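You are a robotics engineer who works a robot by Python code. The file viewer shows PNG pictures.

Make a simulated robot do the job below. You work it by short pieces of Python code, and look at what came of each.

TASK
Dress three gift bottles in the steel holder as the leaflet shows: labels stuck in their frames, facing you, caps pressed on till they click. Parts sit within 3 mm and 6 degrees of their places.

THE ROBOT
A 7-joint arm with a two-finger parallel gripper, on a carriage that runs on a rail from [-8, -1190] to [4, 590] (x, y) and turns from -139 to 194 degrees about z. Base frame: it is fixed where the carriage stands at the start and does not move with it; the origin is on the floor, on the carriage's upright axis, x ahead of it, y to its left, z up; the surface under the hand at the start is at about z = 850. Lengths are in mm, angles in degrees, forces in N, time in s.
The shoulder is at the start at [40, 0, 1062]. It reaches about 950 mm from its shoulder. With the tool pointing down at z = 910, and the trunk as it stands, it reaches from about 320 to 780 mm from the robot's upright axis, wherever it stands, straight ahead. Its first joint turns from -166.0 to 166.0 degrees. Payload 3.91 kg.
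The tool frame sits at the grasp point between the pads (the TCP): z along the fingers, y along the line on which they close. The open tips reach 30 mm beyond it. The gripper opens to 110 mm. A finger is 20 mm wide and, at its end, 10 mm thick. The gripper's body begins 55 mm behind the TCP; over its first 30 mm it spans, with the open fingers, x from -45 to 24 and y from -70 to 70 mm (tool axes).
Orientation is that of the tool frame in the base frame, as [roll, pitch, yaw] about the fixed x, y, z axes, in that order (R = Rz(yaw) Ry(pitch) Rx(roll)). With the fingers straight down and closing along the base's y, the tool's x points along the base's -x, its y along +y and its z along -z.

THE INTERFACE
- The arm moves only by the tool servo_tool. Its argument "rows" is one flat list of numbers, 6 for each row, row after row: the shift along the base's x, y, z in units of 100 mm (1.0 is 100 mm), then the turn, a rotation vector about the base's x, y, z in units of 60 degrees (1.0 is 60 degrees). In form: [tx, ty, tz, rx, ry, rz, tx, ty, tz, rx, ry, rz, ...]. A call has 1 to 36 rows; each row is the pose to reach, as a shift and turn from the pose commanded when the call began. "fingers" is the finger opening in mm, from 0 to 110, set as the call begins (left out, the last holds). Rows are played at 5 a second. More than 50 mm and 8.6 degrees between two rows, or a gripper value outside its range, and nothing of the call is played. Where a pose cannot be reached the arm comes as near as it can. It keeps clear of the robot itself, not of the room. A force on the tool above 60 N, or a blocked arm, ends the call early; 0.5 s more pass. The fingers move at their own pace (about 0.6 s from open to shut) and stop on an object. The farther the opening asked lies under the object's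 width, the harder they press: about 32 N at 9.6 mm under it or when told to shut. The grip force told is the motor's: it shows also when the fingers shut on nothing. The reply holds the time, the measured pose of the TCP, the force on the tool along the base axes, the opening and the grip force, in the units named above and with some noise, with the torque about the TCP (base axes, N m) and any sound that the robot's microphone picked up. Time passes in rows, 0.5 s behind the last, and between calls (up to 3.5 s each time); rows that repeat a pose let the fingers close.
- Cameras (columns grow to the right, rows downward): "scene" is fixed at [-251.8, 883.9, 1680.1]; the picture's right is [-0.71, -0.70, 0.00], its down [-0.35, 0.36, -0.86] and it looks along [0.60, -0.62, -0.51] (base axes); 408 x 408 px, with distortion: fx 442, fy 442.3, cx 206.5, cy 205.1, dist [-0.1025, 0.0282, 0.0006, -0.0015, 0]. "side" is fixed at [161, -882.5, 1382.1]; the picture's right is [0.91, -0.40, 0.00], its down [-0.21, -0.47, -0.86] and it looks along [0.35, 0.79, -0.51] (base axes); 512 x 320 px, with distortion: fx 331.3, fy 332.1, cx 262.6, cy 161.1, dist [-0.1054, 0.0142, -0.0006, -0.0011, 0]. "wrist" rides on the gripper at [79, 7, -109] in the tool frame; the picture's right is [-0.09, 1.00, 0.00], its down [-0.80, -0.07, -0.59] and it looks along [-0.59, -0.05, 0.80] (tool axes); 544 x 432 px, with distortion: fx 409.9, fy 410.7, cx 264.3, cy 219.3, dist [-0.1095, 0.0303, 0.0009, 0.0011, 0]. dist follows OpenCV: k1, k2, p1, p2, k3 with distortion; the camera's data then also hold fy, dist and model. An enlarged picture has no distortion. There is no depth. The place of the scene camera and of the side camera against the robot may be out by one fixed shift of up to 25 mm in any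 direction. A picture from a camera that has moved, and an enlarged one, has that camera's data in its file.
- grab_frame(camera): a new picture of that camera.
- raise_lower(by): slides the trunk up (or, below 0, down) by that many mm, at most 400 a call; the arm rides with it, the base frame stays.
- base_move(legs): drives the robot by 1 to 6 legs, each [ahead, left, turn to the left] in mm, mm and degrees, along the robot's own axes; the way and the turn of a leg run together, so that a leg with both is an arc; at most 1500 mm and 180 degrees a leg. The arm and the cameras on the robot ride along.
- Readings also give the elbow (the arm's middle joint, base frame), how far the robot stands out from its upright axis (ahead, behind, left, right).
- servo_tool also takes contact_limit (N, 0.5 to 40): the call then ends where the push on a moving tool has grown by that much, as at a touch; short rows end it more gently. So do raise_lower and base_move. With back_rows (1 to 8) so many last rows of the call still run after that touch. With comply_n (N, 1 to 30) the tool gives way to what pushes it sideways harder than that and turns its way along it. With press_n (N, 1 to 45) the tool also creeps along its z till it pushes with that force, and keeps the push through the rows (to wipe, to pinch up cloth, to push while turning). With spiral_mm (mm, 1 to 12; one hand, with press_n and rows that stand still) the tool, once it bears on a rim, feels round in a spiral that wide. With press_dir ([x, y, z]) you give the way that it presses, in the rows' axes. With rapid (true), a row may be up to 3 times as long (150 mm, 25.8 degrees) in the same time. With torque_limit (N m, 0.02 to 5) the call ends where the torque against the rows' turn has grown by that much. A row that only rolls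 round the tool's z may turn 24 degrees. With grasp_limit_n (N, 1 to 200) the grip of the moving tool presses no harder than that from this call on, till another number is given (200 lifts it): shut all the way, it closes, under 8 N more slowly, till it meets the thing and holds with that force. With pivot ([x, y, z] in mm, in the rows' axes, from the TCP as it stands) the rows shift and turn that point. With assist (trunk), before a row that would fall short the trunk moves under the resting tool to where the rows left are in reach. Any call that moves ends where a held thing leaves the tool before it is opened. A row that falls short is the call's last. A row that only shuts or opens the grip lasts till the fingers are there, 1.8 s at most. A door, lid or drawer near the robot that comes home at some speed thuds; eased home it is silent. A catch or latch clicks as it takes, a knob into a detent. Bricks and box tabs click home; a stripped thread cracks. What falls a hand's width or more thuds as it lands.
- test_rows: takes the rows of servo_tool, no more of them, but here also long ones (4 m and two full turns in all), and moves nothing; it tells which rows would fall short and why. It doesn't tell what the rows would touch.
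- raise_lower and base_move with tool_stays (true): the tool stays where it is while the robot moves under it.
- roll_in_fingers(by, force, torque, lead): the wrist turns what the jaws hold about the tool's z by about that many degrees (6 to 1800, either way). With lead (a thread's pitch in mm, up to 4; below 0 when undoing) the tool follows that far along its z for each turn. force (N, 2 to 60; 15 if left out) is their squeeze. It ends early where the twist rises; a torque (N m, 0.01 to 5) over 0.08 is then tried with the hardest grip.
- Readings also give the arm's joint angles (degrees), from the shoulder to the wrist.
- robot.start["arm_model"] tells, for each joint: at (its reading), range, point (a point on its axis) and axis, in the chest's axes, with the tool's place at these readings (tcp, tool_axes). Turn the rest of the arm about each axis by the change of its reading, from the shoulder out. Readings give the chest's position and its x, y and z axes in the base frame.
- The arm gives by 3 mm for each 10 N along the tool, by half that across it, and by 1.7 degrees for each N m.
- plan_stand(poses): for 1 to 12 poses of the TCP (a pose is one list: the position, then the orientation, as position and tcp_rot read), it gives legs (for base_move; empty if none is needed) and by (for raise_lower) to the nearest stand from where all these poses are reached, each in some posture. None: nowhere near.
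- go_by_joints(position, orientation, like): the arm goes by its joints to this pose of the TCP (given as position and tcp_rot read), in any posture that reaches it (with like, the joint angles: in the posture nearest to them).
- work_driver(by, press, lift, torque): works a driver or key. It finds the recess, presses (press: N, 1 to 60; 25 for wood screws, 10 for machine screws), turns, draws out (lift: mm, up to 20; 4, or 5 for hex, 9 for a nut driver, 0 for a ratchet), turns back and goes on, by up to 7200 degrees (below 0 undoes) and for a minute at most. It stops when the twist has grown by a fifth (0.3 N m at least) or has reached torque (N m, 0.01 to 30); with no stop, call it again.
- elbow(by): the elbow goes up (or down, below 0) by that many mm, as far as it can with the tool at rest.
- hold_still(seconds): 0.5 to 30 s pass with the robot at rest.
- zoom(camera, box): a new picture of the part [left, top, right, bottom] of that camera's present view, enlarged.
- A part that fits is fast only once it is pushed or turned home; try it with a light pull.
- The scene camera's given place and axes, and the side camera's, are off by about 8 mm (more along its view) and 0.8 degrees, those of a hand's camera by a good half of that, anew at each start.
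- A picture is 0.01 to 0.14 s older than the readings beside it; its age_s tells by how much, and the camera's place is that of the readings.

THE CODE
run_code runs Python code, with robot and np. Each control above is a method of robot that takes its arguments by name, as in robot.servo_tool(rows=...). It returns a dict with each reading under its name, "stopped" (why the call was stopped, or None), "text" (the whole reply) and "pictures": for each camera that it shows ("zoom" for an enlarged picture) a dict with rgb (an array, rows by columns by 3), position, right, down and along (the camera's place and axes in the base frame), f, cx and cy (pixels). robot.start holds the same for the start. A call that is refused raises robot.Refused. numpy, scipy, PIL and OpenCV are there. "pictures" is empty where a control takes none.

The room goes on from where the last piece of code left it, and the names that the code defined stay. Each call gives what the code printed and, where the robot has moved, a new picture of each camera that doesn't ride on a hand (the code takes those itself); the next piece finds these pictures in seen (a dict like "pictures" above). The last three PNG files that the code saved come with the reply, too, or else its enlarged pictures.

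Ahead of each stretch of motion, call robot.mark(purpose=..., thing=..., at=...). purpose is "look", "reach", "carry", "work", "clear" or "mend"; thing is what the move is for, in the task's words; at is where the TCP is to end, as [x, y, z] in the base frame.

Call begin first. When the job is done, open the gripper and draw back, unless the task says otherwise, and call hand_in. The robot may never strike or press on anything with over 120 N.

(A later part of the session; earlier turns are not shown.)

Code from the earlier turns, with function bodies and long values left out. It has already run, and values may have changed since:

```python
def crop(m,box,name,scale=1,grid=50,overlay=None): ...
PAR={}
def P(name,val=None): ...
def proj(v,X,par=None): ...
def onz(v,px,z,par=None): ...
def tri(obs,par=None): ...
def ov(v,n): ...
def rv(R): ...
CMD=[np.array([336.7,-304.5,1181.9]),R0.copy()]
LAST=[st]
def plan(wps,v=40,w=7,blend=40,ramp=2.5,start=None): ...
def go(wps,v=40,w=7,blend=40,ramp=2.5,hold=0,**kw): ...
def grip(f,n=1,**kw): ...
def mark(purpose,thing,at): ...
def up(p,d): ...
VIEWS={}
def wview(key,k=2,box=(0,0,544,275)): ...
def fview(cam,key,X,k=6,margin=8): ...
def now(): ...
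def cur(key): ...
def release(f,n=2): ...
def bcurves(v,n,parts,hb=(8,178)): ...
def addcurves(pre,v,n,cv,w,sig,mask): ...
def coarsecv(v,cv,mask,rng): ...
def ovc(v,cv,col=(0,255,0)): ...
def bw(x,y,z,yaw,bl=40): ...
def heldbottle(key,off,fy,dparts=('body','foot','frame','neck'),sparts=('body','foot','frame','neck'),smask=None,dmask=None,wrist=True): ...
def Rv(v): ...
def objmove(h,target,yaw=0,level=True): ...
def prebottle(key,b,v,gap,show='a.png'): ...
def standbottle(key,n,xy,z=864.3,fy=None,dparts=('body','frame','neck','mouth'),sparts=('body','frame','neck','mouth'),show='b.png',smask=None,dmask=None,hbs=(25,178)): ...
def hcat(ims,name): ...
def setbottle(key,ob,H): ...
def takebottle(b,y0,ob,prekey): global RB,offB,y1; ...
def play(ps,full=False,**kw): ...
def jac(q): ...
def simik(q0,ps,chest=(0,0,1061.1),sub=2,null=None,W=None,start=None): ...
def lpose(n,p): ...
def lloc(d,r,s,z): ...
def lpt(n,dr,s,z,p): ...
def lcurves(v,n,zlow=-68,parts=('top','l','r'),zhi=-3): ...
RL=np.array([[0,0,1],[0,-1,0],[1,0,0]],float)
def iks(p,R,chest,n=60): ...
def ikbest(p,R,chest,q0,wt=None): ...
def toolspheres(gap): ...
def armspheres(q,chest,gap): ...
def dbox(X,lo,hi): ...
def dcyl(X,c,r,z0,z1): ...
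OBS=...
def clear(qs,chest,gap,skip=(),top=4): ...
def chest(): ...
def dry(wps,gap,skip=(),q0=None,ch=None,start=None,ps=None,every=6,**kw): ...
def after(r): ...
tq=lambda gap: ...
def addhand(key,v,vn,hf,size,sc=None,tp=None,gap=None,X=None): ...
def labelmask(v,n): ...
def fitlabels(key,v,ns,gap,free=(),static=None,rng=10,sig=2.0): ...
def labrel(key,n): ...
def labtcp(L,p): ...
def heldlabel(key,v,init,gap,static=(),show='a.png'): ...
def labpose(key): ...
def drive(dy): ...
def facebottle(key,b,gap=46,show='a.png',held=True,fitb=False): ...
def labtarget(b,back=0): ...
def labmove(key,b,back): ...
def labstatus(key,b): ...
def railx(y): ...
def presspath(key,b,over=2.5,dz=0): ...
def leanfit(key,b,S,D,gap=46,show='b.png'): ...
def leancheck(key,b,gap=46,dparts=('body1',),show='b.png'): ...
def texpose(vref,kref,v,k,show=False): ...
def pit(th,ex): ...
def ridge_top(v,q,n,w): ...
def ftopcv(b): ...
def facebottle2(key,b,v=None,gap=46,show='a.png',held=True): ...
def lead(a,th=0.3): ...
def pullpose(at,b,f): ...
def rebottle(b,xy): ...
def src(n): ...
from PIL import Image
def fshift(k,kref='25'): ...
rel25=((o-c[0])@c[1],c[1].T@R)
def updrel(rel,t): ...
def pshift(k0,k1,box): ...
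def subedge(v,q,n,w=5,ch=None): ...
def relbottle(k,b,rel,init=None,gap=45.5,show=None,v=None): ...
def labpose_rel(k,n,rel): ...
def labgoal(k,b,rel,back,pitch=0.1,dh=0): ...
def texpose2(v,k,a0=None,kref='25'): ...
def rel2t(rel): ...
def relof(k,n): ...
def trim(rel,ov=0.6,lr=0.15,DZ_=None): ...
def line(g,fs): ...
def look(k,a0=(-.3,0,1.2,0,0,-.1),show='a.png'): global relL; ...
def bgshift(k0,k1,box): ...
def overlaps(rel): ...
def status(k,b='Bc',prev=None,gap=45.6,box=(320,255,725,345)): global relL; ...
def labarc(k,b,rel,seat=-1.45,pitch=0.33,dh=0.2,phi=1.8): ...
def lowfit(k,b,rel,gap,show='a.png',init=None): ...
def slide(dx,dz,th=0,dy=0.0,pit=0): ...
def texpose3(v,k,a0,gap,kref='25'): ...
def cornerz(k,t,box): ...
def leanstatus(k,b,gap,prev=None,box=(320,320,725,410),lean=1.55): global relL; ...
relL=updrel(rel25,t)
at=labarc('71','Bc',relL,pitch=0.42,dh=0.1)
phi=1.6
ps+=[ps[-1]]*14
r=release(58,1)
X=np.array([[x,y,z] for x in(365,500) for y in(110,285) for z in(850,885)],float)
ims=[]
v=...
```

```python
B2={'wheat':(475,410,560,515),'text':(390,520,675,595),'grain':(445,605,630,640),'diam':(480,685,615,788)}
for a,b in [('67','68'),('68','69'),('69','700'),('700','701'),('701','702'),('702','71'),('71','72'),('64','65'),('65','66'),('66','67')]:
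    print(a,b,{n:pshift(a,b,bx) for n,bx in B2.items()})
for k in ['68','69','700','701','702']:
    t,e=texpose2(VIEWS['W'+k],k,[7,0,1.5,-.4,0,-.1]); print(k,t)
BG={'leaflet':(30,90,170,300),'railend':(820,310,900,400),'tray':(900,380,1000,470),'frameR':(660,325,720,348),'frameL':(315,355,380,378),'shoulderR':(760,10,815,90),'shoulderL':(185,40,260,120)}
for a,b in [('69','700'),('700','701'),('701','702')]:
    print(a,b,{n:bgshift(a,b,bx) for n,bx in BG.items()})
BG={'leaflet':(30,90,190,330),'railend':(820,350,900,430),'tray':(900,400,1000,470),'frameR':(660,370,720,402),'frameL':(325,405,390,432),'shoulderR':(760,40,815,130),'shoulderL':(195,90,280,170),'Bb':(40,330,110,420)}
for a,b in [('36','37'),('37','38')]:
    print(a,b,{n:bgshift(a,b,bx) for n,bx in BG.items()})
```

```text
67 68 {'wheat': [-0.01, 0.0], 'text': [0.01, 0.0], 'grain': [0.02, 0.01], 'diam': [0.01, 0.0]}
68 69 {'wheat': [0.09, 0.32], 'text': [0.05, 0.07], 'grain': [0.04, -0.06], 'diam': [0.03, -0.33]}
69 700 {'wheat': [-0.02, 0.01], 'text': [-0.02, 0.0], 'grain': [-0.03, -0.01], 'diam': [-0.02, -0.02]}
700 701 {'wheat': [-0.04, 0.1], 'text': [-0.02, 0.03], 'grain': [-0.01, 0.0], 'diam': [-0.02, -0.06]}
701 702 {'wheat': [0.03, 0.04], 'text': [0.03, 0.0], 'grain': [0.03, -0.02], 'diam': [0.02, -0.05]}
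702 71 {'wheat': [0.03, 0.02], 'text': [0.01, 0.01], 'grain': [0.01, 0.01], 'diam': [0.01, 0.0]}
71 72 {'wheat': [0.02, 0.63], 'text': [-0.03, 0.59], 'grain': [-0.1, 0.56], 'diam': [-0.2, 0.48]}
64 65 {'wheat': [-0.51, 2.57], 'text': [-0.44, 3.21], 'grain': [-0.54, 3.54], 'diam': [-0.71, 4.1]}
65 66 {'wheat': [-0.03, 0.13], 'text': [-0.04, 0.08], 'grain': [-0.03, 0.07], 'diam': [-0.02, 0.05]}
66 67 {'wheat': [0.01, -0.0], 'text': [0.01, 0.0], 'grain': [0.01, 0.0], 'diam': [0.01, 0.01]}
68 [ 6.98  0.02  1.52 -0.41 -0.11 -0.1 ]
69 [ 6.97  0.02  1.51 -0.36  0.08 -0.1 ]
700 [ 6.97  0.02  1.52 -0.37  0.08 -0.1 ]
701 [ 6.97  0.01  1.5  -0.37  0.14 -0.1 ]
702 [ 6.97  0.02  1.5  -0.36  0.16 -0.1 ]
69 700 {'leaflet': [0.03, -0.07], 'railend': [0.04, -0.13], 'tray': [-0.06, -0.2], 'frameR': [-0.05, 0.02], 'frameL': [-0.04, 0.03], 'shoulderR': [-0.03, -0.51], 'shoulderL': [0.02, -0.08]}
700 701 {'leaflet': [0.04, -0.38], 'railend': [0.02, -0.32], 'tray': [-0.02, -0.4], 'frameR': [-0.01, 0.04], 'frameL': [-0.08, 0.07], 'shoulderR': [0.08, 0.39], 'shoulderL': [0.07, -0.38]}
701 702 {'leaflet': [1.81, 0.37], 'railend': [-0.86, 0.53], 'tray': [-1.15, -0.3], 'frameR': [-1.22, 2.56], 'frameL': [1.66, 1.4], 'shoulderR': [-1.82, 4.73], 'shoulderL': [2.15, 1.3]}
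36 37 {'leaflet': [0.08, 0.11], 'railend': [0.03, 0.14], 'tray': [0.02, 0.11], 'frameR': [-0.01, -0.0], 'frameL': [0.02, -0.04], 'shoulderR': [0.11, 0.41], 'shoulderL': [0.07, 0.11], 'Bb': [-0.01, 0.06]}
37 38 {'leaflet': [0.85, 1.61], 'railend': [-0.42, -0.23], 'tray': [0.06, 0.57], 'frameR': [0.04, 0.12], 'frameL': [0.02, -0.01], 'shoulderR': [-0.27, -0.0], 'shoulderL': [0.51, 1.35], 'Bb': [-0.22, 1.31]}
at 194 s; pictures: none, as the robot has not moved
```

```python
rebottle('Bc',[523.1,191.5])
OBS.pop('L1',None)
mark('clear','label 1',[425,191.5,1003.4])
r=go([((425,191.5,1003.4),RL)],v=16,ramp=2,fingers=53.0)
o,R=lpose('L2',PAR); print(o,rv(R)); dy=(o[1]-330)-LAST[0]['robot x, y, heading'][1]
mark('reach','label 2',labtcp('L2',0))
r=drive(dy)
RgL=R@RL
pre=labtcp('L2',-4.0); print(pre,CMD[0])
wps=[(pre+[-60,0,8],RgL,60),(pre,RgL)]
dry(wps,53,skip=('L2',),v=34,ramp=2.5)
```

```text
t 195.5 pos [ 424.1  190.6 1007.5] err [-0.9 -0.9  4.1] [0.39 0.1  0.2 ] F [0.5, 0.8, 0.5] M [0.0, 0.01, 0.0] gap 53.1 grip 0.1 q [-64, 36, -3, 130, -118, 82, -11] stop None
   extra {"joints allow a turn about the tool's z of": [190.0, -170.0]}
[ 626.73 -414.52  950.6 ] [ 0.12 -0.25 -0.53]
t 199.0 pos [ 422.9 -432.2 1005.8] err [ 0.67 -0.3  -0.25] [ 0.03 -0.02 -0.03] F [0.0, -0.1, -0.1] M [-0.02, 0.01, -0.03] gap 53.1 grip 0.1 q [-64, 36, -3, 130, -118, 82, -11] stop None
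   base [-6.3, -758.5, -0.1] chest [-4.4, -760.4, 1062.9]
[ 592.79 -414.18  936.45] [ 422.23 -431.9  1006.05]
rows 8 maxerr 0.0 max dq [2. 4. 1. 5. 2. 3. 1.] margin 17.4
    [ -63   37   -3  130 -118   82  -11] [ 154 -530 1344]
    [ -52   54   -9  106 -129   71  -11] [ 241 -503 1257]
    [ -52   54   -9  105 -130   71  -11] [ 244 -504 1255]
  clear [('trayF', (11, 7, 'fore')), ('stand1', (14, 7, 'hand')), ('C2', (21, 7, 'hand')), ('C1', (27, 6, 'hand'))]
at 199 s; pictures: scene, side
```

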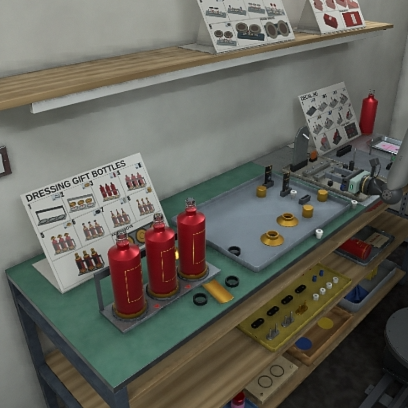

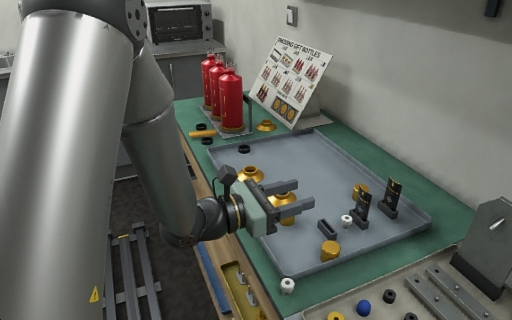

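```python
r=go(wps,v=34,ramp=2.5)
v=wview('74',3,(95,0,450,260))
t,e=texpose3(v,'74',[0.7,0,5.8,0,0,0],53); print(t,e); relL=updrel(rel25,t); overlaps(relL)
P('x_Lh74',labpose('74')); crop(v,[0,0,3000,3000],'a.png',1.0,100,ovc(v,lcurves(v,'Lh74')))
```

```text
t 201.1 pos [ 591.5 -416.8  936.9] err [-1.29 -2.62  0.45] [0.01 0.1  0.13] F [-0.7, 0.8, 0.2] M [-0.05, 0.03, 0.02] gap 53.1 grip 0.1 q [-52, 54, -9, 105, -130, 71, -11] stop None
   extra {"joints allow a turn about the tool's z of": [220.0, -260.0]}
[ 0.85 -2.25  7.26  0.04 -0.72 -0.4 ] 0.0917612761259079
overlap left up/low, right up/low [-5.48 -5.23 -5.59 -5.34] y [-25.14 -25.05  20.41  20.5 ] top x 14.17
at 201 s; pictures: scene, side, a.png
```

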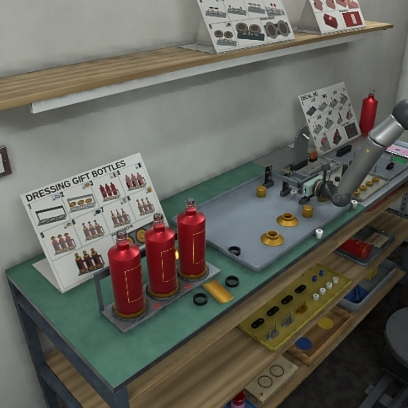

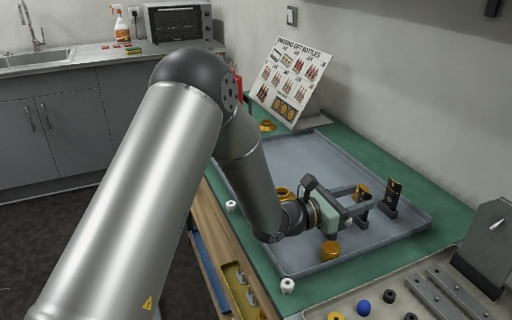

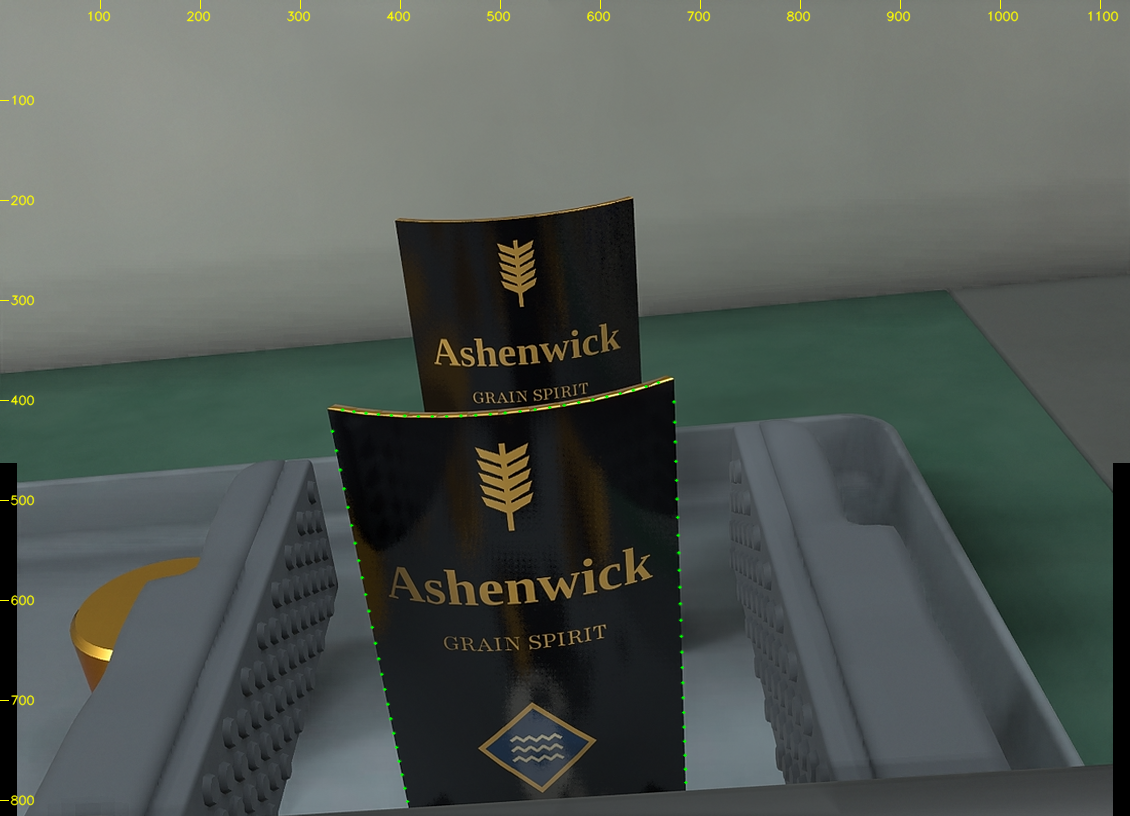

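```python
g=trim(relL,ov=-0.05)
print(g[0]-CMD[0])
mark('reach','label',g[0]+[ -1.3,-2.6,0.5])
r=play(line(g,(0.3,0.7,0.92,1)))
t_,o_=look('75')
```

```text
trim (tool axes) [ 0.   -2.24  5.37] [-0.05 -0.72 -0.3 ]
overlap left up/low, right up/low [ 0.04  0.04 -0.11 -0.11] y [-22.84 -22.86  22.7   22.69] top x 14.18
[5.39 2.22 0.4 ]
t 201.9 pos [ 598.9 -413.8  935.5] err [ 0.71 -1.84 -1.35] [-0.03 -0.24  0.08] F [-0.1, -0.3, 0.2] M [0.02, 0.0, -0.01] gap 53.1 grip 0.0 q [-52, 54, -9, 104, -130, 70, -12] stop None
   extra {"joints allow a turn about the tool's z of": [220.0, -260.0]}
75 in fingers [ 0.66  1.18  1.16  0.04 -0.32 -0.07] 0.0824
overlap left up/low, right up/low [0.68 0.79 0.56 0.67] y [-21.66 -21.69  23.89  23.86] top x 13.98
at 202 s; pictures: scene, side, a.png
```

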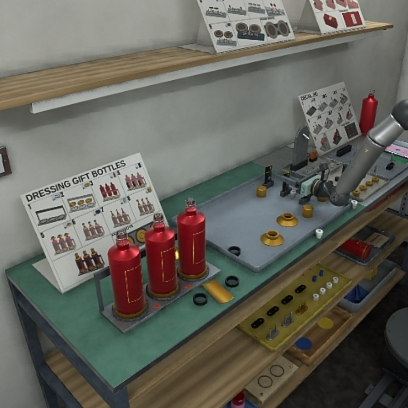

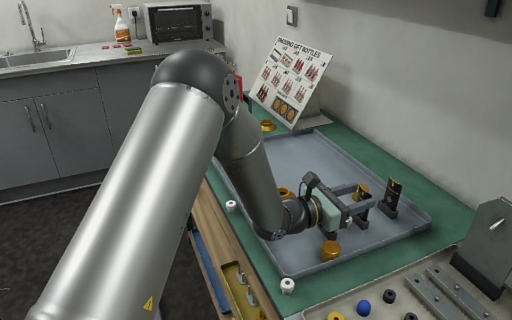

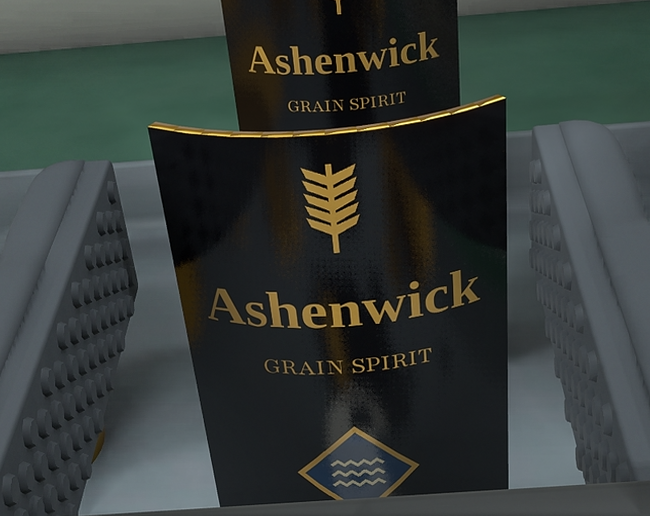

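```python
print(PAR['x_L2'], PAR['x_Lh25'])
v=VIEWS['W75']; c=cur('75')
d=PAR['dL']
def labcurves_tool(rel):
    s=np.linspace(-1,1,60); z=np.linspace(0,-60,40)
    cs=[lloc(d,d[0],s,0*s),lloc(d,d[0]-d[2],s,0*s),lloc(d,d[0],1+0*z,z),lloc(d,d[0],-1+0*z,z)]
    return [x@rel[1].T+rel[0] for x in cs]
ov_=[(proj(v,X@c[1].T+c[0]),(0,255,0)) for X in labcurves_tool(relL)]
im=crop(v,[320,370,740,520],'a.png',4,0,ov_)
```

```text
[ 626.73 -414.52  950.6     0.12   -0.25   -0.53] [ 484.24  192.5  1017.28    0.05   -0.12   -0.85]
at 202 s; pictures: a.png
```

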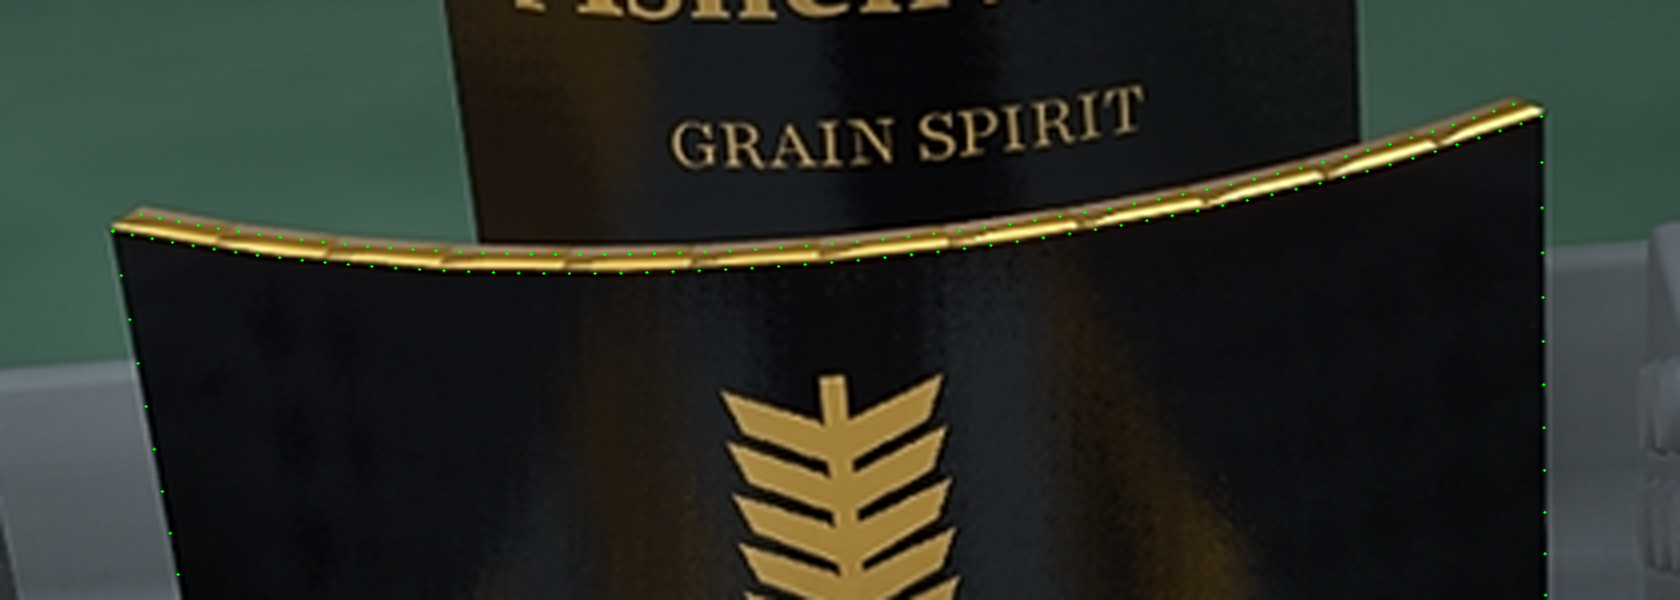

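```python
r=grip(42,2,grasp_limit_n=5)
t_,o_=look('76',a0=(0.66,0.1,1.16,0,-0.3,-0.07))
```

```text
t 202.9 pos [ 598.9 -413.9  935.5] err [ 0.71 -1.94 -1.35] [ 0.02 -0.33 -0.02] F [-0.2, 0.3, -0.3] M [0.03, 0.01, -0.01] gap 45.8 grip 5.2 q [-52, 54, -9, 104, -130, 70, -12] stop None
   extra {'mean force': [-0.06, 0.1, -0.02], "joints allow a turn about the tool's z of": [220.0, -260.0]}
76 in fingers [ 0.87 -0.01  1.    0.28 -0.14 -0.69] 0.0808
overlap left up/low, right up/low [0.96 1.01 0.66 0.7 ] y [-22.95 -22.76  22.6   22.78] top x 14.19
at 203 s; pictures: scene, side, a.png
```

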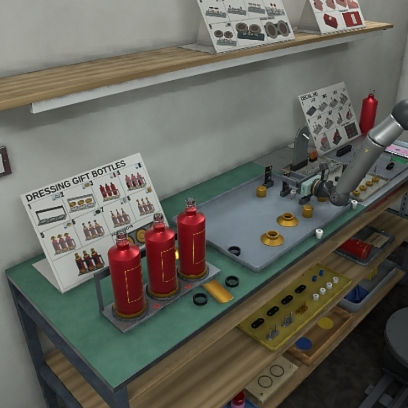

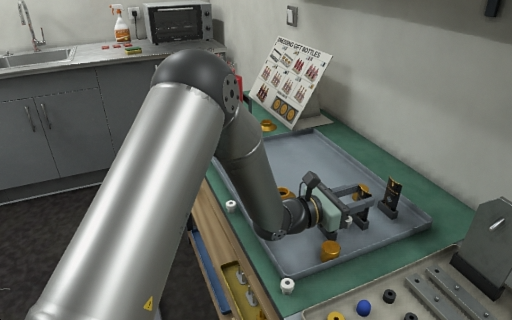

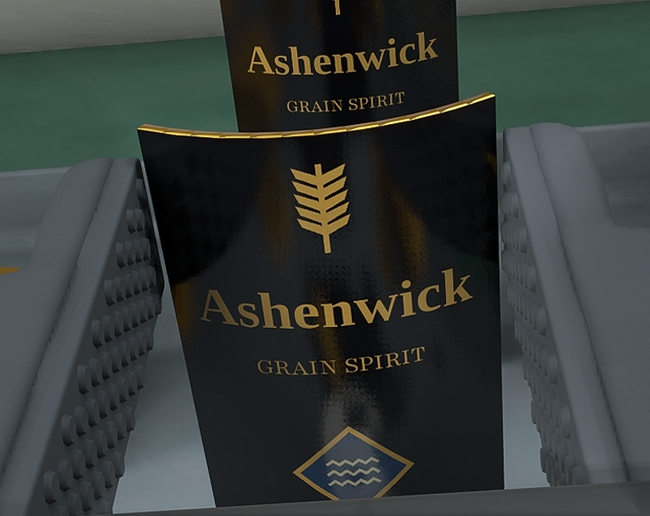

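```python
p0=CMD[0].copy(); R0c=CMD[1].copy()
mark('carry','label',[452,305.8,1003])
wps=[(p0+[0,0,30],R0c,6),(p0+[-15,0,58],R0c,25),(np.array([425,p0[1]-12,1003.]),RL)]
ps=[(p0+[0,0,z],R0c) for z in (3,9,17,27)]
ps+=plan([(p0+[-6,0,56],R0c,25),(np.array([425,p0[1]-12,1003.5]),RL)],v=30,ramp=2,start=ps[-1])
print([np.round(a[0]).tolist() for a in ps])
r=play(ps)
r=drive(719)
t_,o_=look('77',a0=t_)
```

```text
[[598.0, -412.0, 940.0], [598.0, -412.0, 946.0], [598.0, -412.0, 954.0], [598.0, -412.0, 964.0], [597.0, -412.0, 971.0], [586.0, -412.0, 988.0], [561.0, -414.0, 995.0], [534.0, -416.0, 997.0], [506.0, -418.0, 998.0], [479.0, -420.0, 1000.0], [452.0, -422.0, 1002.0], [432.0, -423.0, 1003.0], [425.0, -424.0, 1004.0]]
t 206.0 pos [ 425.7 -424.6 1003.9] err [ 0.7  -0.64  0.4 ] [ 0.1  -0.03 -0.2 ] F [-0.4, -0.3, -0.6] M [-0.01, 0.01, 0.02] gap 45.8 grip 5.6 q [-64, 37, -3, 129, -117, 82, -11] stop None
   extra {"joints allow a turn about the tool's z of": [210.0, -170.0]}
t 210.0 pos [ 430.3  284.  1003.1] err [-0.16 -0.17  0.27] [-0.02  0.   -0.07] F [0.7, 0.5, 0.0] M [-0.02, 0.0, 0.01] gap 45.8 grip 5.0 q [-64, 37, -3, 129, -117, 82, -11] stop None
   base [3.7, -50.5, -0.2] chest [0.0, -52.9, 1061.8]
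77 in fingers [ 0.95 -0.01  0.84  0.38 -0.04 -0.66] 0.0097
overlap left up/low, right up/low [1.18 1.19 0.79 0.8 ] y [-22.94 -22.76  22.6   22.78] top x 14.27
at 210 s; pictures: scene, side, a.png
```

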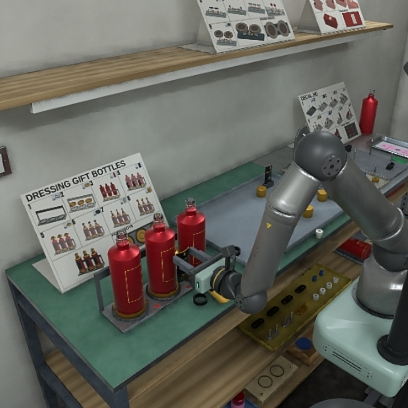

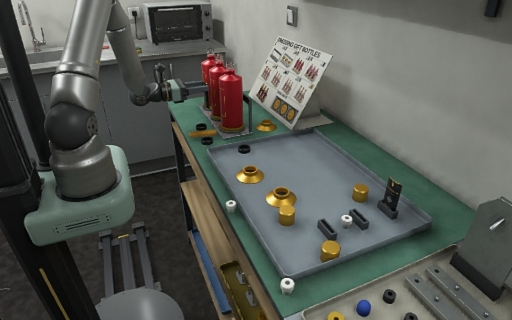

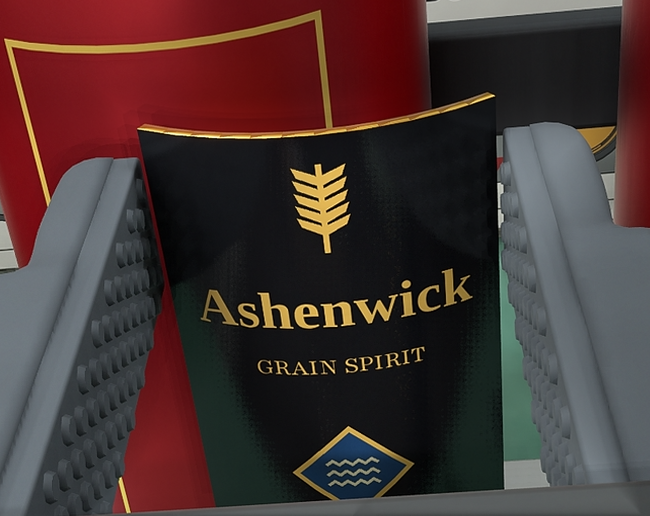

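```python
n=relbottle('77','Bb',relL,gap=45.8,show='b.png'); print(PAR['x_'+n],PAR['x_Bb'],PAR['fBb'],PAR['fBc'])
g=labgoal('77','Bb',relL,back=2.0,pitch=0.4,dh=0); print(g[0],rv(g[1]@CMD[1].T))
```

```text
77 tips up/low [36.72 21.32 36.52 21.14] label top [35.81 31.6  21.38] bottom [35.41 30.98 20.59] top h 151.65 rel rot [-0.24 -0.47  0.24]
[520.66 306.79 864.95  -0.05   0.46] [521.88 305.75 865.35  -0.01   0.02] [179.72] [179.6]
[ 456.14  307.43 1003.87] [ 0.24  0.87 -0.53]
at 210 s; pictures: b.png
```

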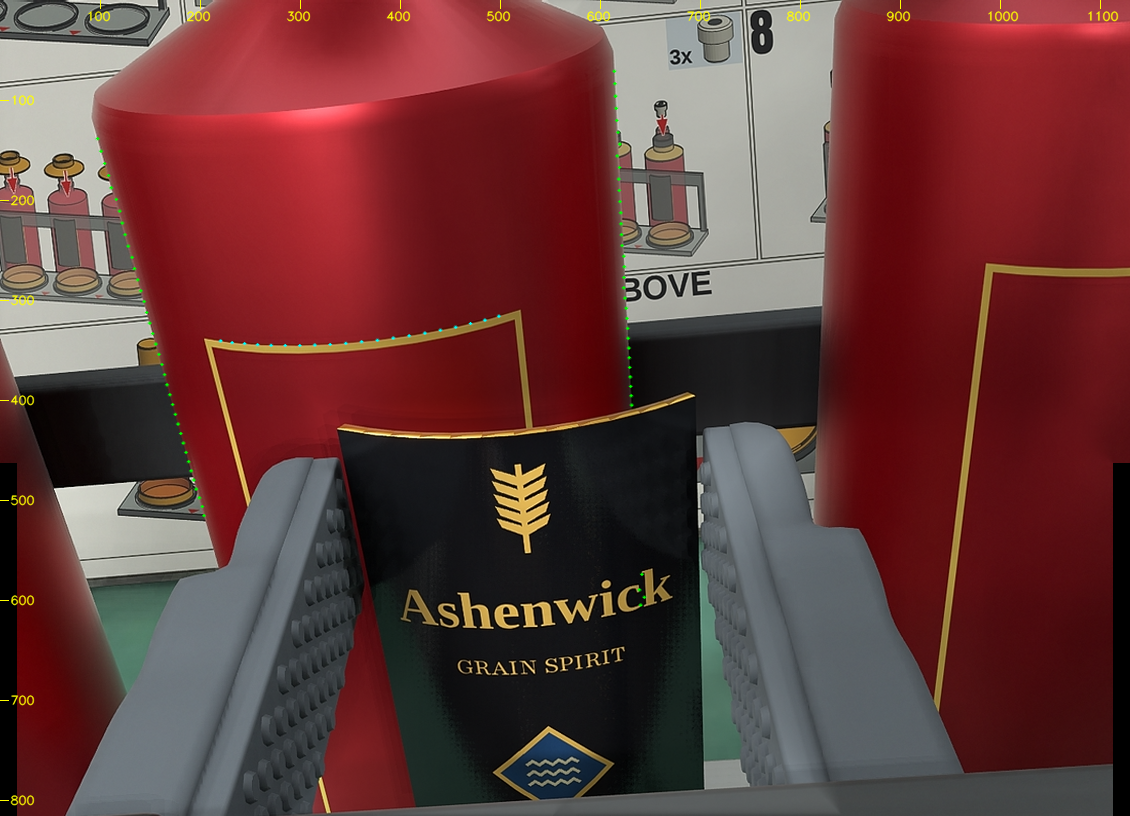

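```python
g=labgoal('77','Bb',relL,back=2.5,pitch=0.4,dh=0.2)
ps=plan([(g[0]+[-11,0,0],g[1],6),g],v=14,ramp=1.5)
print([np.round(a[0],1).tolist() for a in ps])
r=play(ps)
status('78','Bb',gap=45.8)
```

```text
[[432.2, 287.1, 1003.0], [437.5, 295.7, 1003.4], [443.0, 304.3, 1003.9], [452.3, 307.4, 1004.1], [455.6, 307.4, 1004.1]]
t 211.4 pos [ 455.6  306.2 1005.3] err [-0.04 -1.23  1.23] [-0.21 -0.17 -0.14] F [-0.1, -1.5, 0.6] M [0.03, 0.02, 0.05] gap 45.8 grip 5.9 q [-63, 39, -4, 123, -117, 78, -15] stop None
   extra {"joints allow a turn about the tool's z of": [220.0, -160.0]}
in fingers [ 0.93 -0.01  0.87  0.38 -0.05 -0.66] 0.0072
overlap left up/low, right up/low [1.15 1.17 0.76 0.78] y [-22.94 -22.76  22.6   22.78] top x 14.25
78 tips up/low [2.87 2.27 3.01 2.52] label top [1.92 2.24 1.86] bottom [3.11 3.42 2.68] top h 152.32 rel rot [-0.22  0.7  -0.35]
at 211 s; pictures: scene, side, b.png, a.png
```

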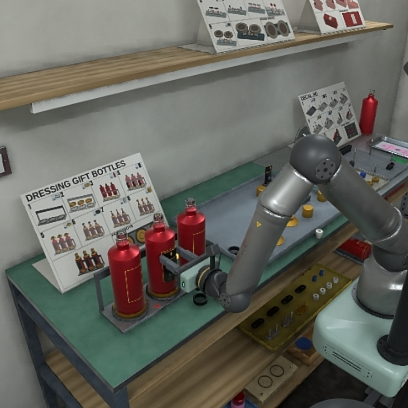

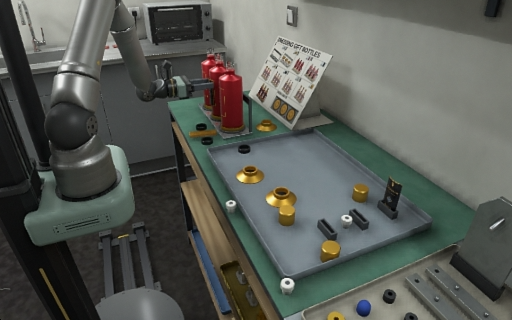

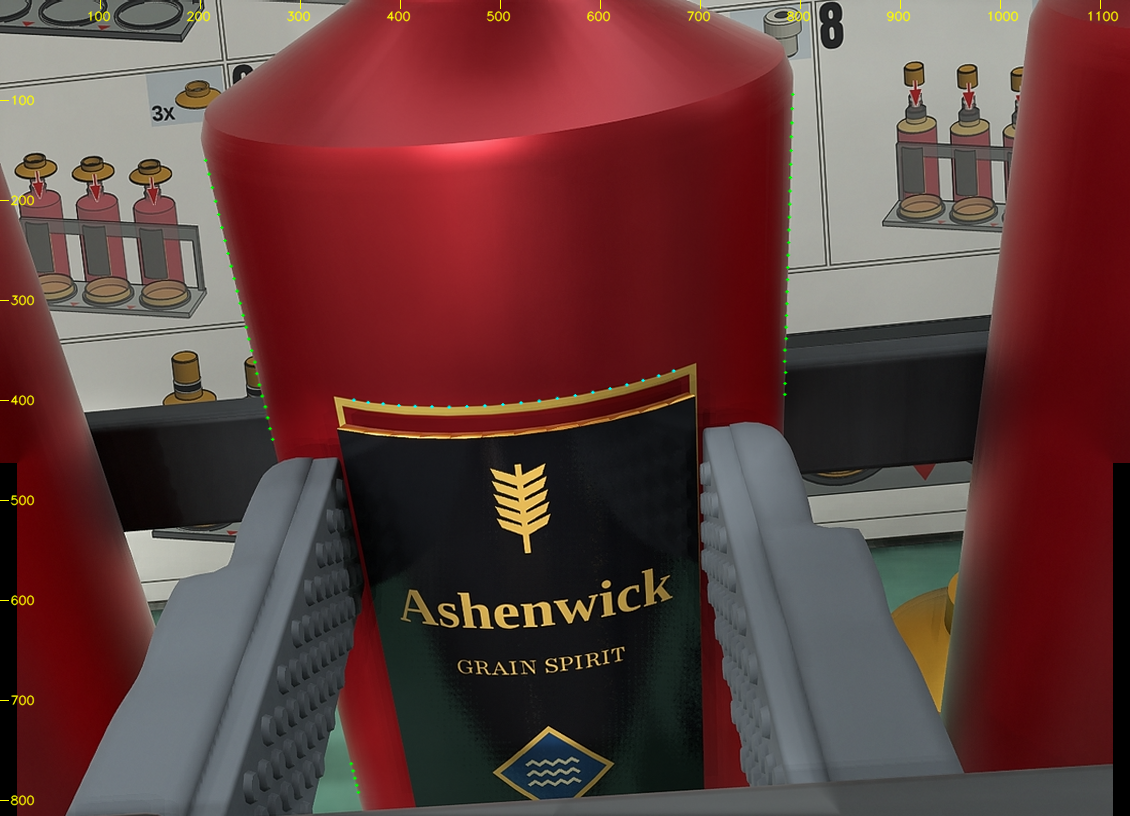

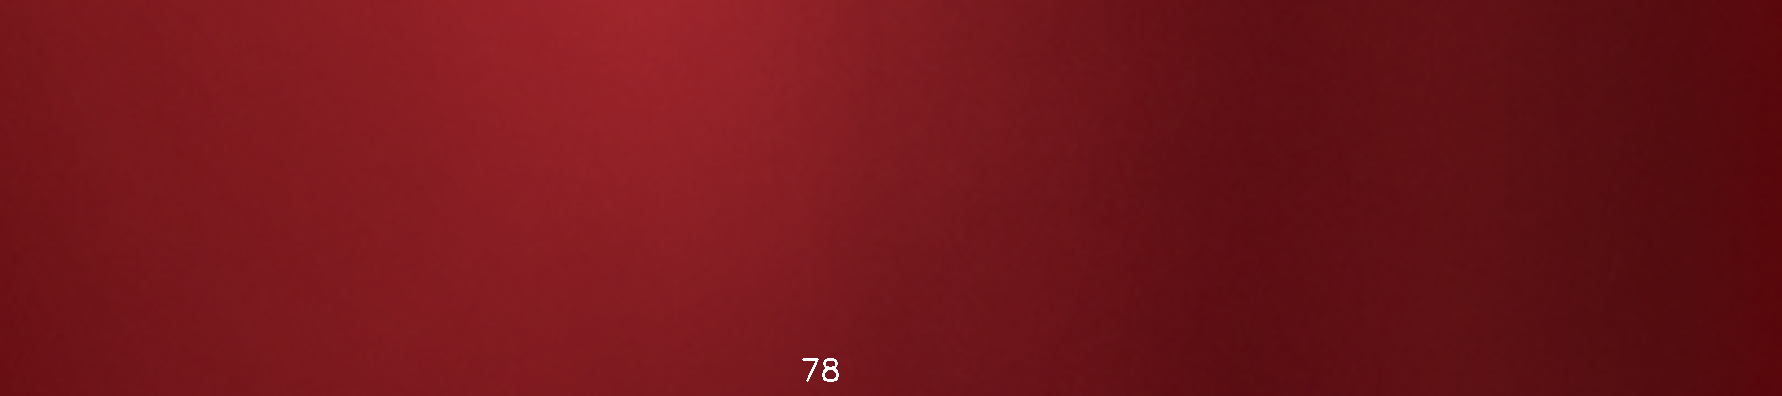

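```python
p0=CMD[0].copy(); R0c=CMD[1].copy()
mark('work','label',p0+[4.5,-1,1])
r=play([(p0+[d_,0,0],R0c) for d_ in (1.8,3.2,4.1,4.5,4.5,4.5)],grasp_limit_n=2)
status('79','Bb',prev='78',gap=45.8,box=(320,350,725,440)); print(PAR['x_Bq78'],PAR['x_Bq79'])
```

```text
t 212.7 pos [ 459.1  306.4 1006.5] err [-1.04 -1.03  2.43] [0.03 0.05 0.06] F [-0.2, 0.1, -1.0] M [0.02, 0.04, 0.02] gap 46.1 grip 3.9 q [-63, 39, -4, 122, -118, 78, -15] stop None
   extra {'mean force': [-1.07, 0.41, -0.26], "joints allow a turn about the tool's z of": [220.0, -160.0]}
in fingers [ 0.94 -0.02  1.02  0.21  0.28 -0.62] 0.0069
overlap left up/low, right up/low [0.98 0.88 0.74 0.64] y [-22.94 -22.78  22.6   22.77] top x 14.26
79 tips up/low [-0.23 -0.57 -0.09 -0.26] label top [-1.21 -1.42 -1.15] bottom [-0.47 -0.58 -0.5 ] top h 152.2 rel rot [-0.06  0.5  -0.37]
[521.66 306.58 866.05  -0.03   0.02] [521.91 306.75 866.67   0.09   0.03]
at 213 s; pictures: scene, side, b.png, a.png
```

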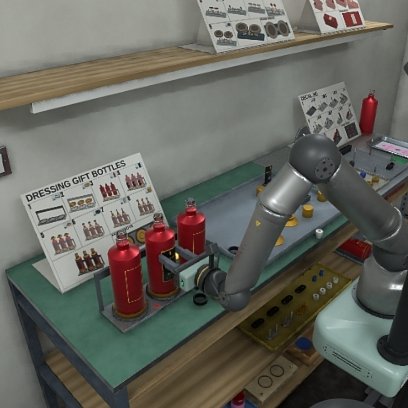

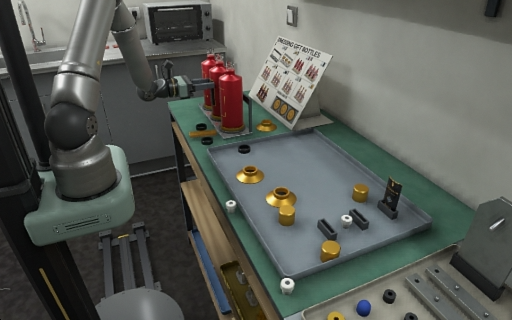

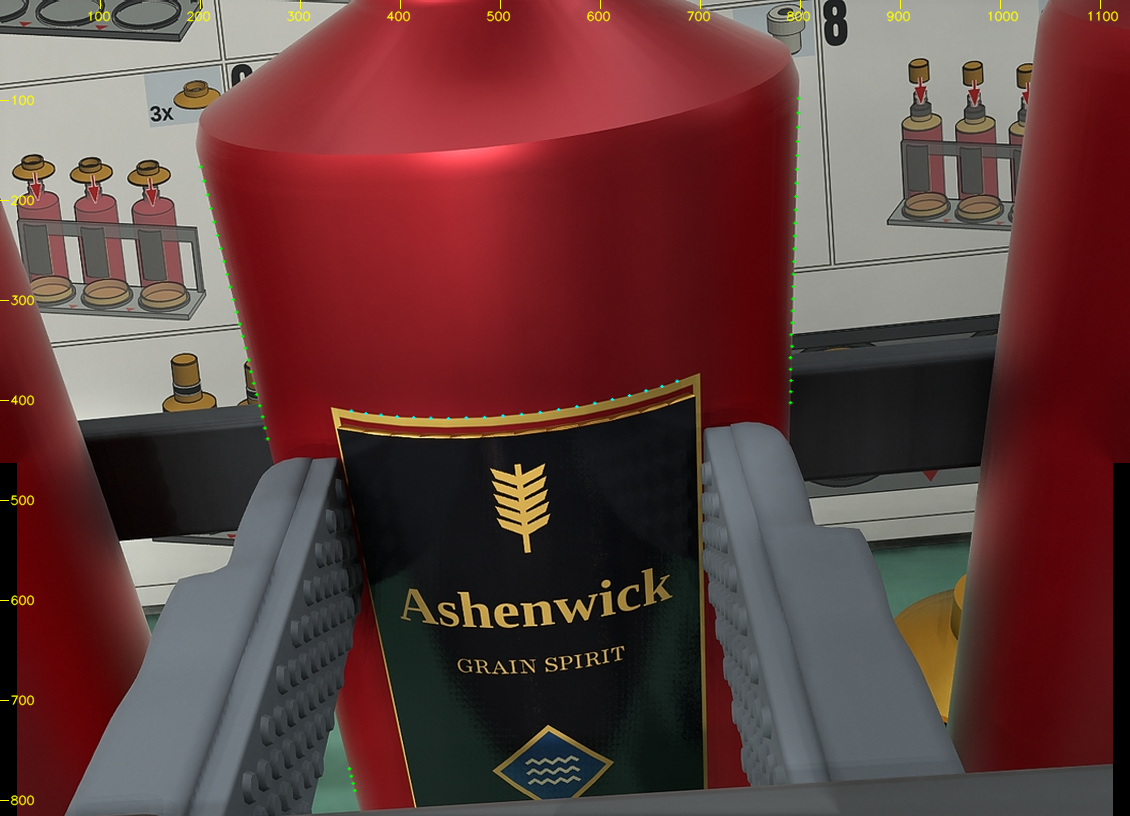

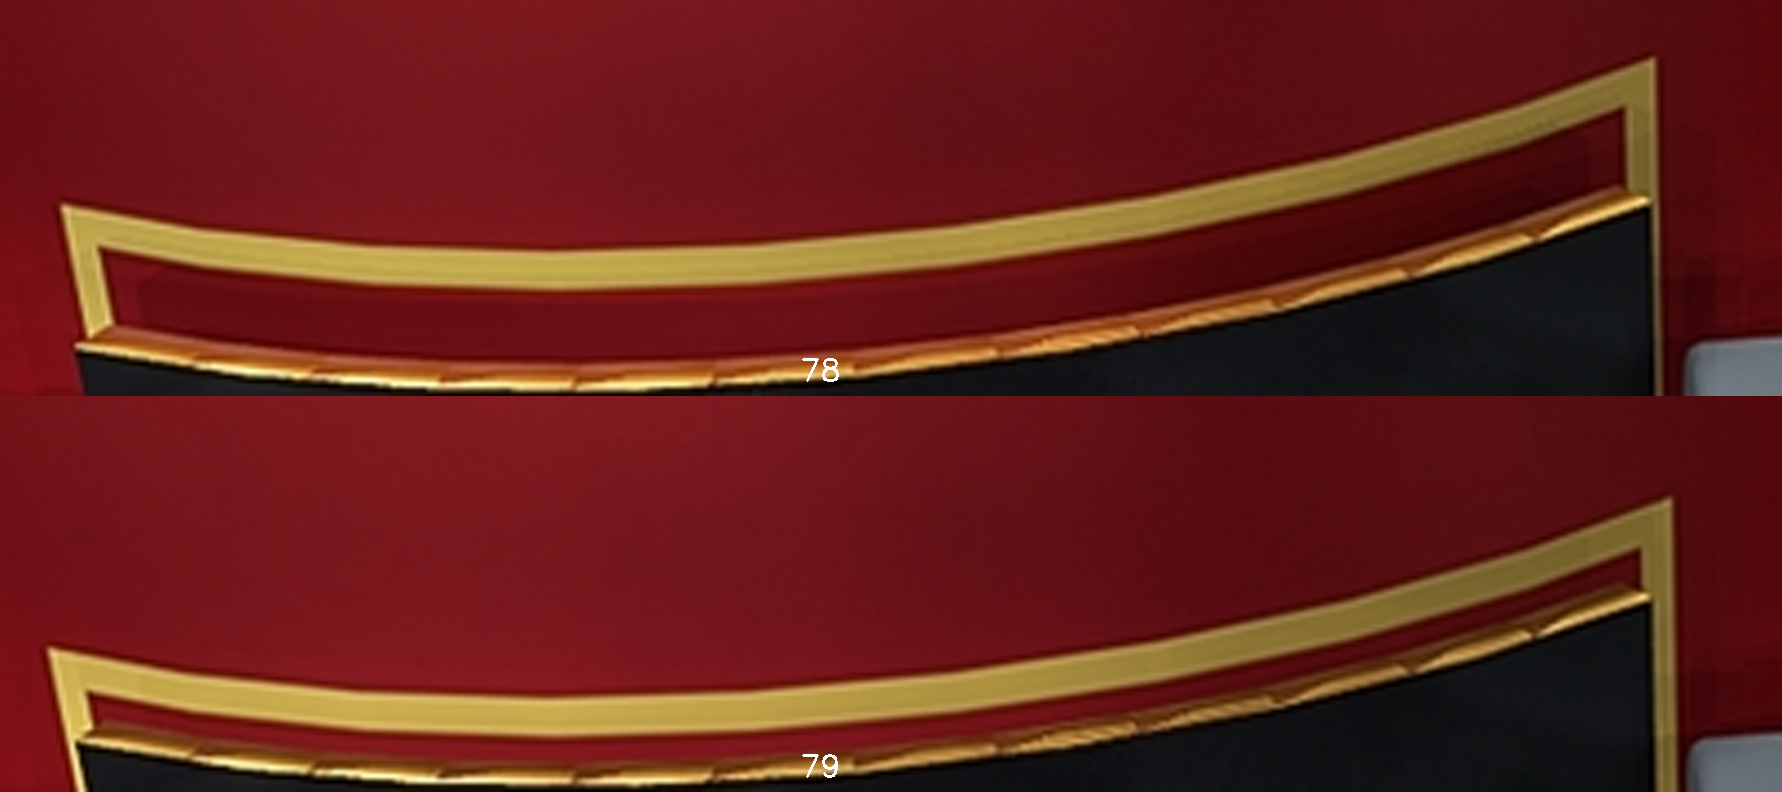

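```python
mark('clear','label',now()[0])
r=grip(54,2)
v=wview('80',3,(95,0,450,260)); crop(v,[0,0,3000,3000],'a.png',1,100)
```

```text
t 213.5 pos [ 460.8  307.8 1003.3] err [ 0.66  0.37 -0.77] [0.03 0.05 0.06] F [-0.2, 0.2, -0.8] M [-0.02, 0.01, 0.02] gap 54.1 grip 0.1 q [-63, 39, -4, 122, -118, 78, -15] stop None
   extra {'mean force': [-0.18, -0.02, 0.1], "joints allow a turn about the tool's z of": [220.0, -160.0]}
at 214 s; pictures: scene, side, a.png
```

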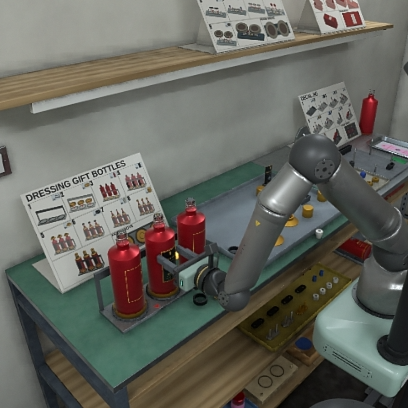

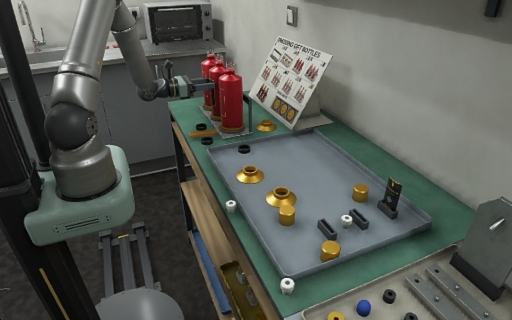

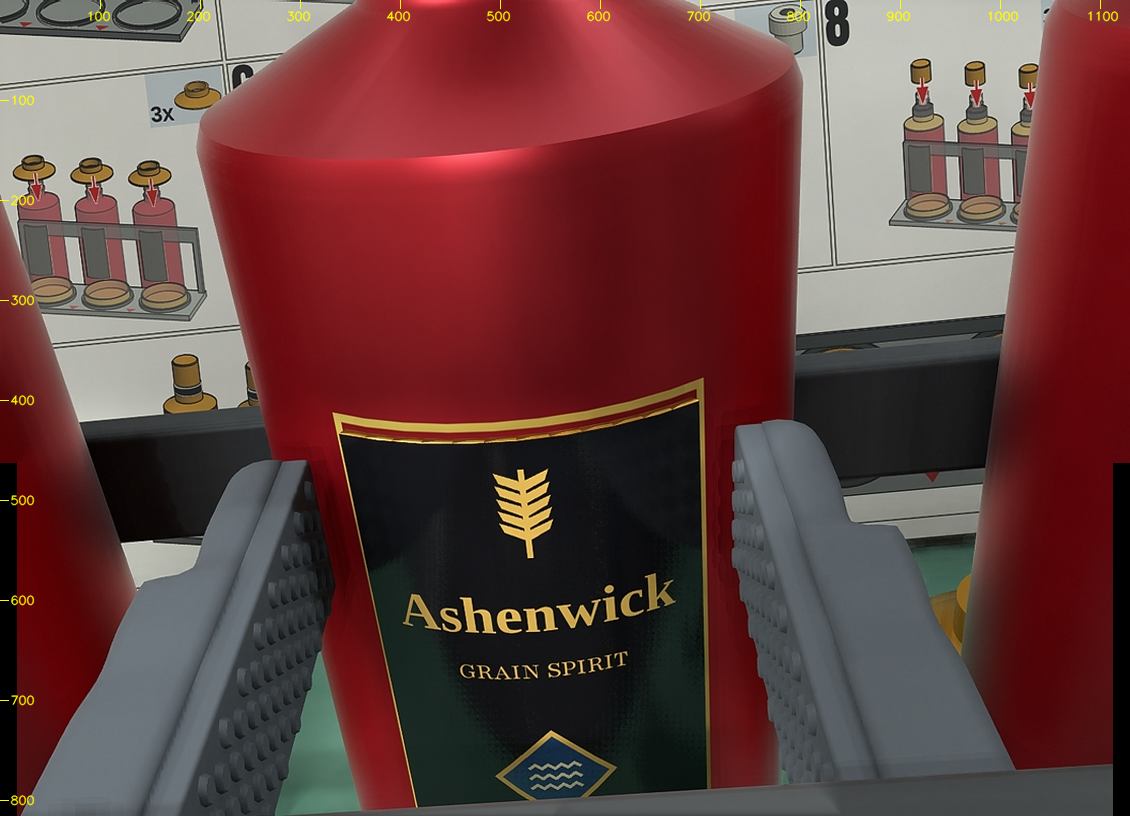

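```python
rel_keep=relL
t2,e2=texpose2(VIEWS['W80'],'80',rel2t(relL)); r80=updrel(rel25,t2); n=relbottle('80','Bb',r80,gap=54)
lo,lR=labpose_rel('80',n,r80); tt,Rt=labtarget(n,-1.45); print('label - seat',lo-tt,rv(lR@Rt.T),PAR['x_'+n])
a=crop(VIEWS['S73z'],[0,0,3000,3000],None,1,0); b=crop(VIEWS['D73z'],[0,0,3000,3000],None,1,0); print(a.shape,b.shape)
Image.fromarray(a).save('a.png'); Image.fromarray(b).save('b.png')
```

```text
80 tips up/low [1.18 1.25 1.3  1.59] label top [-1.22 -1.42 -1.15] bottom [-0.57 -0.69 -0.58] top h 152.19 rel rot [-0.05  0.44 -0.38]
label - seat [-0.03  0.12 -0.37] [-0.04  0.44 -0.09] [521.82 306.9  865.23   0.01  -0.01]
(412, 491, 3) (324, 518, 3)
at 214 s; pictures: a.png, b.png
```

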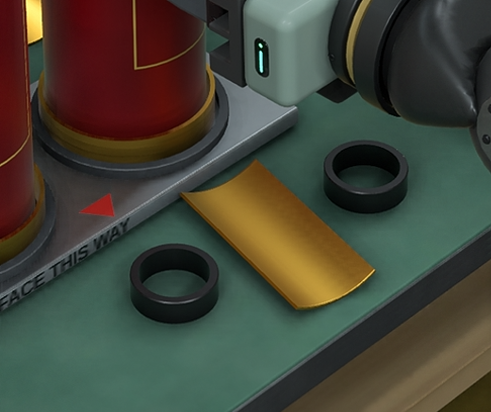

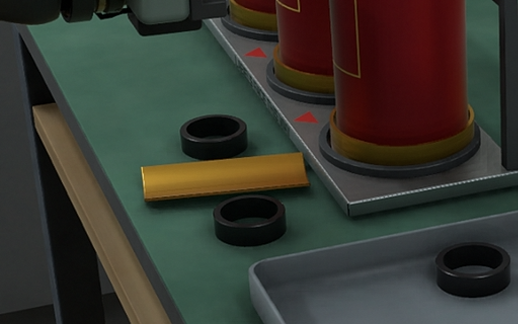

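```python
print(OBS)
vS,vD=VIEWS['S73z'],VIEWS['D73z']
for nm,a,b in [('bot-y',(255,160),(308,185)),('bot+y',(182,195),(303,152)),('top-y',(375,270),(145,199)),('top+y',(299,308),(141,167))]:
    try: print(nm,tri([(vS,a),(vD,b)]))
    except Exception as e: print(e)
for q in [(300,372),(400,300),(480,245)]: print('edge',onz(vS,q,850.4))
```

```text
{'bench': <function <lambda> at 0x7f434b2ea020>, 'shelf': <function <lambda> at 0x7f434b2ebe20>, 'wall': <function <lambda> at 0x7f434b2ebc40>, 'rail': <function <lambda> at 0x7f434b2e98a0>, 'postR': <function <lambda> at 0x7f434b2ebb00>, 'holder': <function <lambda> at 0x7f434b2ebba0>, 'next': <function <lambda> at 0x7f434b2ebec0>, 'next2': <function <lambda> at 0x7f434b2f9d00>, 'leaflet': <function <lambda> at 0x7f434b2fa7a0>, 'Ba': <function <lambda> at 0x7f434b2f9760>, 'Bb': <function <lambda> at 0x7f434b2f9e40>, 'Bc': <function <lambda> at 0x7f434b2fad40>, 'P1': <function <lambda> at 0x7f434b2fa3e0>, 'P2': <function <lambda> at 0x7f434b2f9ee0>, 'P3': <function <lambda> at 0x7f434b2fa160>, 'C1': <function <lambda> at 0x7f434b2f9f80>, 'C2': <function <lambda> at 0x7f434b2fa660>, 'C3': <function <lambda> at 0x7f434b2fa980>, 'K1': <function <lambda> at 0x7f434b2f9c60>, 'K2': <function <lambda> at 0x7f434b2f8220>, 'K3': <function <lambda> at 0x7f434b2fa5c0>, 'R1': <function <lambda> at 0x7f434b2f80e0>, 'R2': <function <lambda> at 0x7f434b2fa020>, 'R3': <function <lambda> at 0x7f434b2fa200>, 'stand1': <function <lambda> at 0x7f434b2f98a0>, 'L2': <function <lambda> at 0x7f434b2f9b20>, 'stand2': <function <lambda> at 0x7f434b2f9bc0>, 'L3': <function <lambda> at 0x7f434b2f9800>, 'stand3': <function <lambda> at 0x7f434b2fa520>, 'trayF': <function <lambda> at 0x7f43463d8680>, 'trayL': <function <lambda> at 0x7f43463d8540>}
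bot-y (array([455.51, 167.98, 857.06]), [0.7, 0.7])
bot+y (array([464.41, 210.72, 857.03]), [1.11, 1.11])
top-y (array([361.41, 185.87, 857.66]), [0.3, 0.3])
top+y (array([369.12, 229.07, 857.58]), [0.56, 0.56])
edge [[345.04 253.16 850.4 ]]
edge [[344.59 186.79 850.4 ]]
edge [[343.01 131.75 850.4 ]]
at 214 s; pictures: none, as the robot has not moved
```

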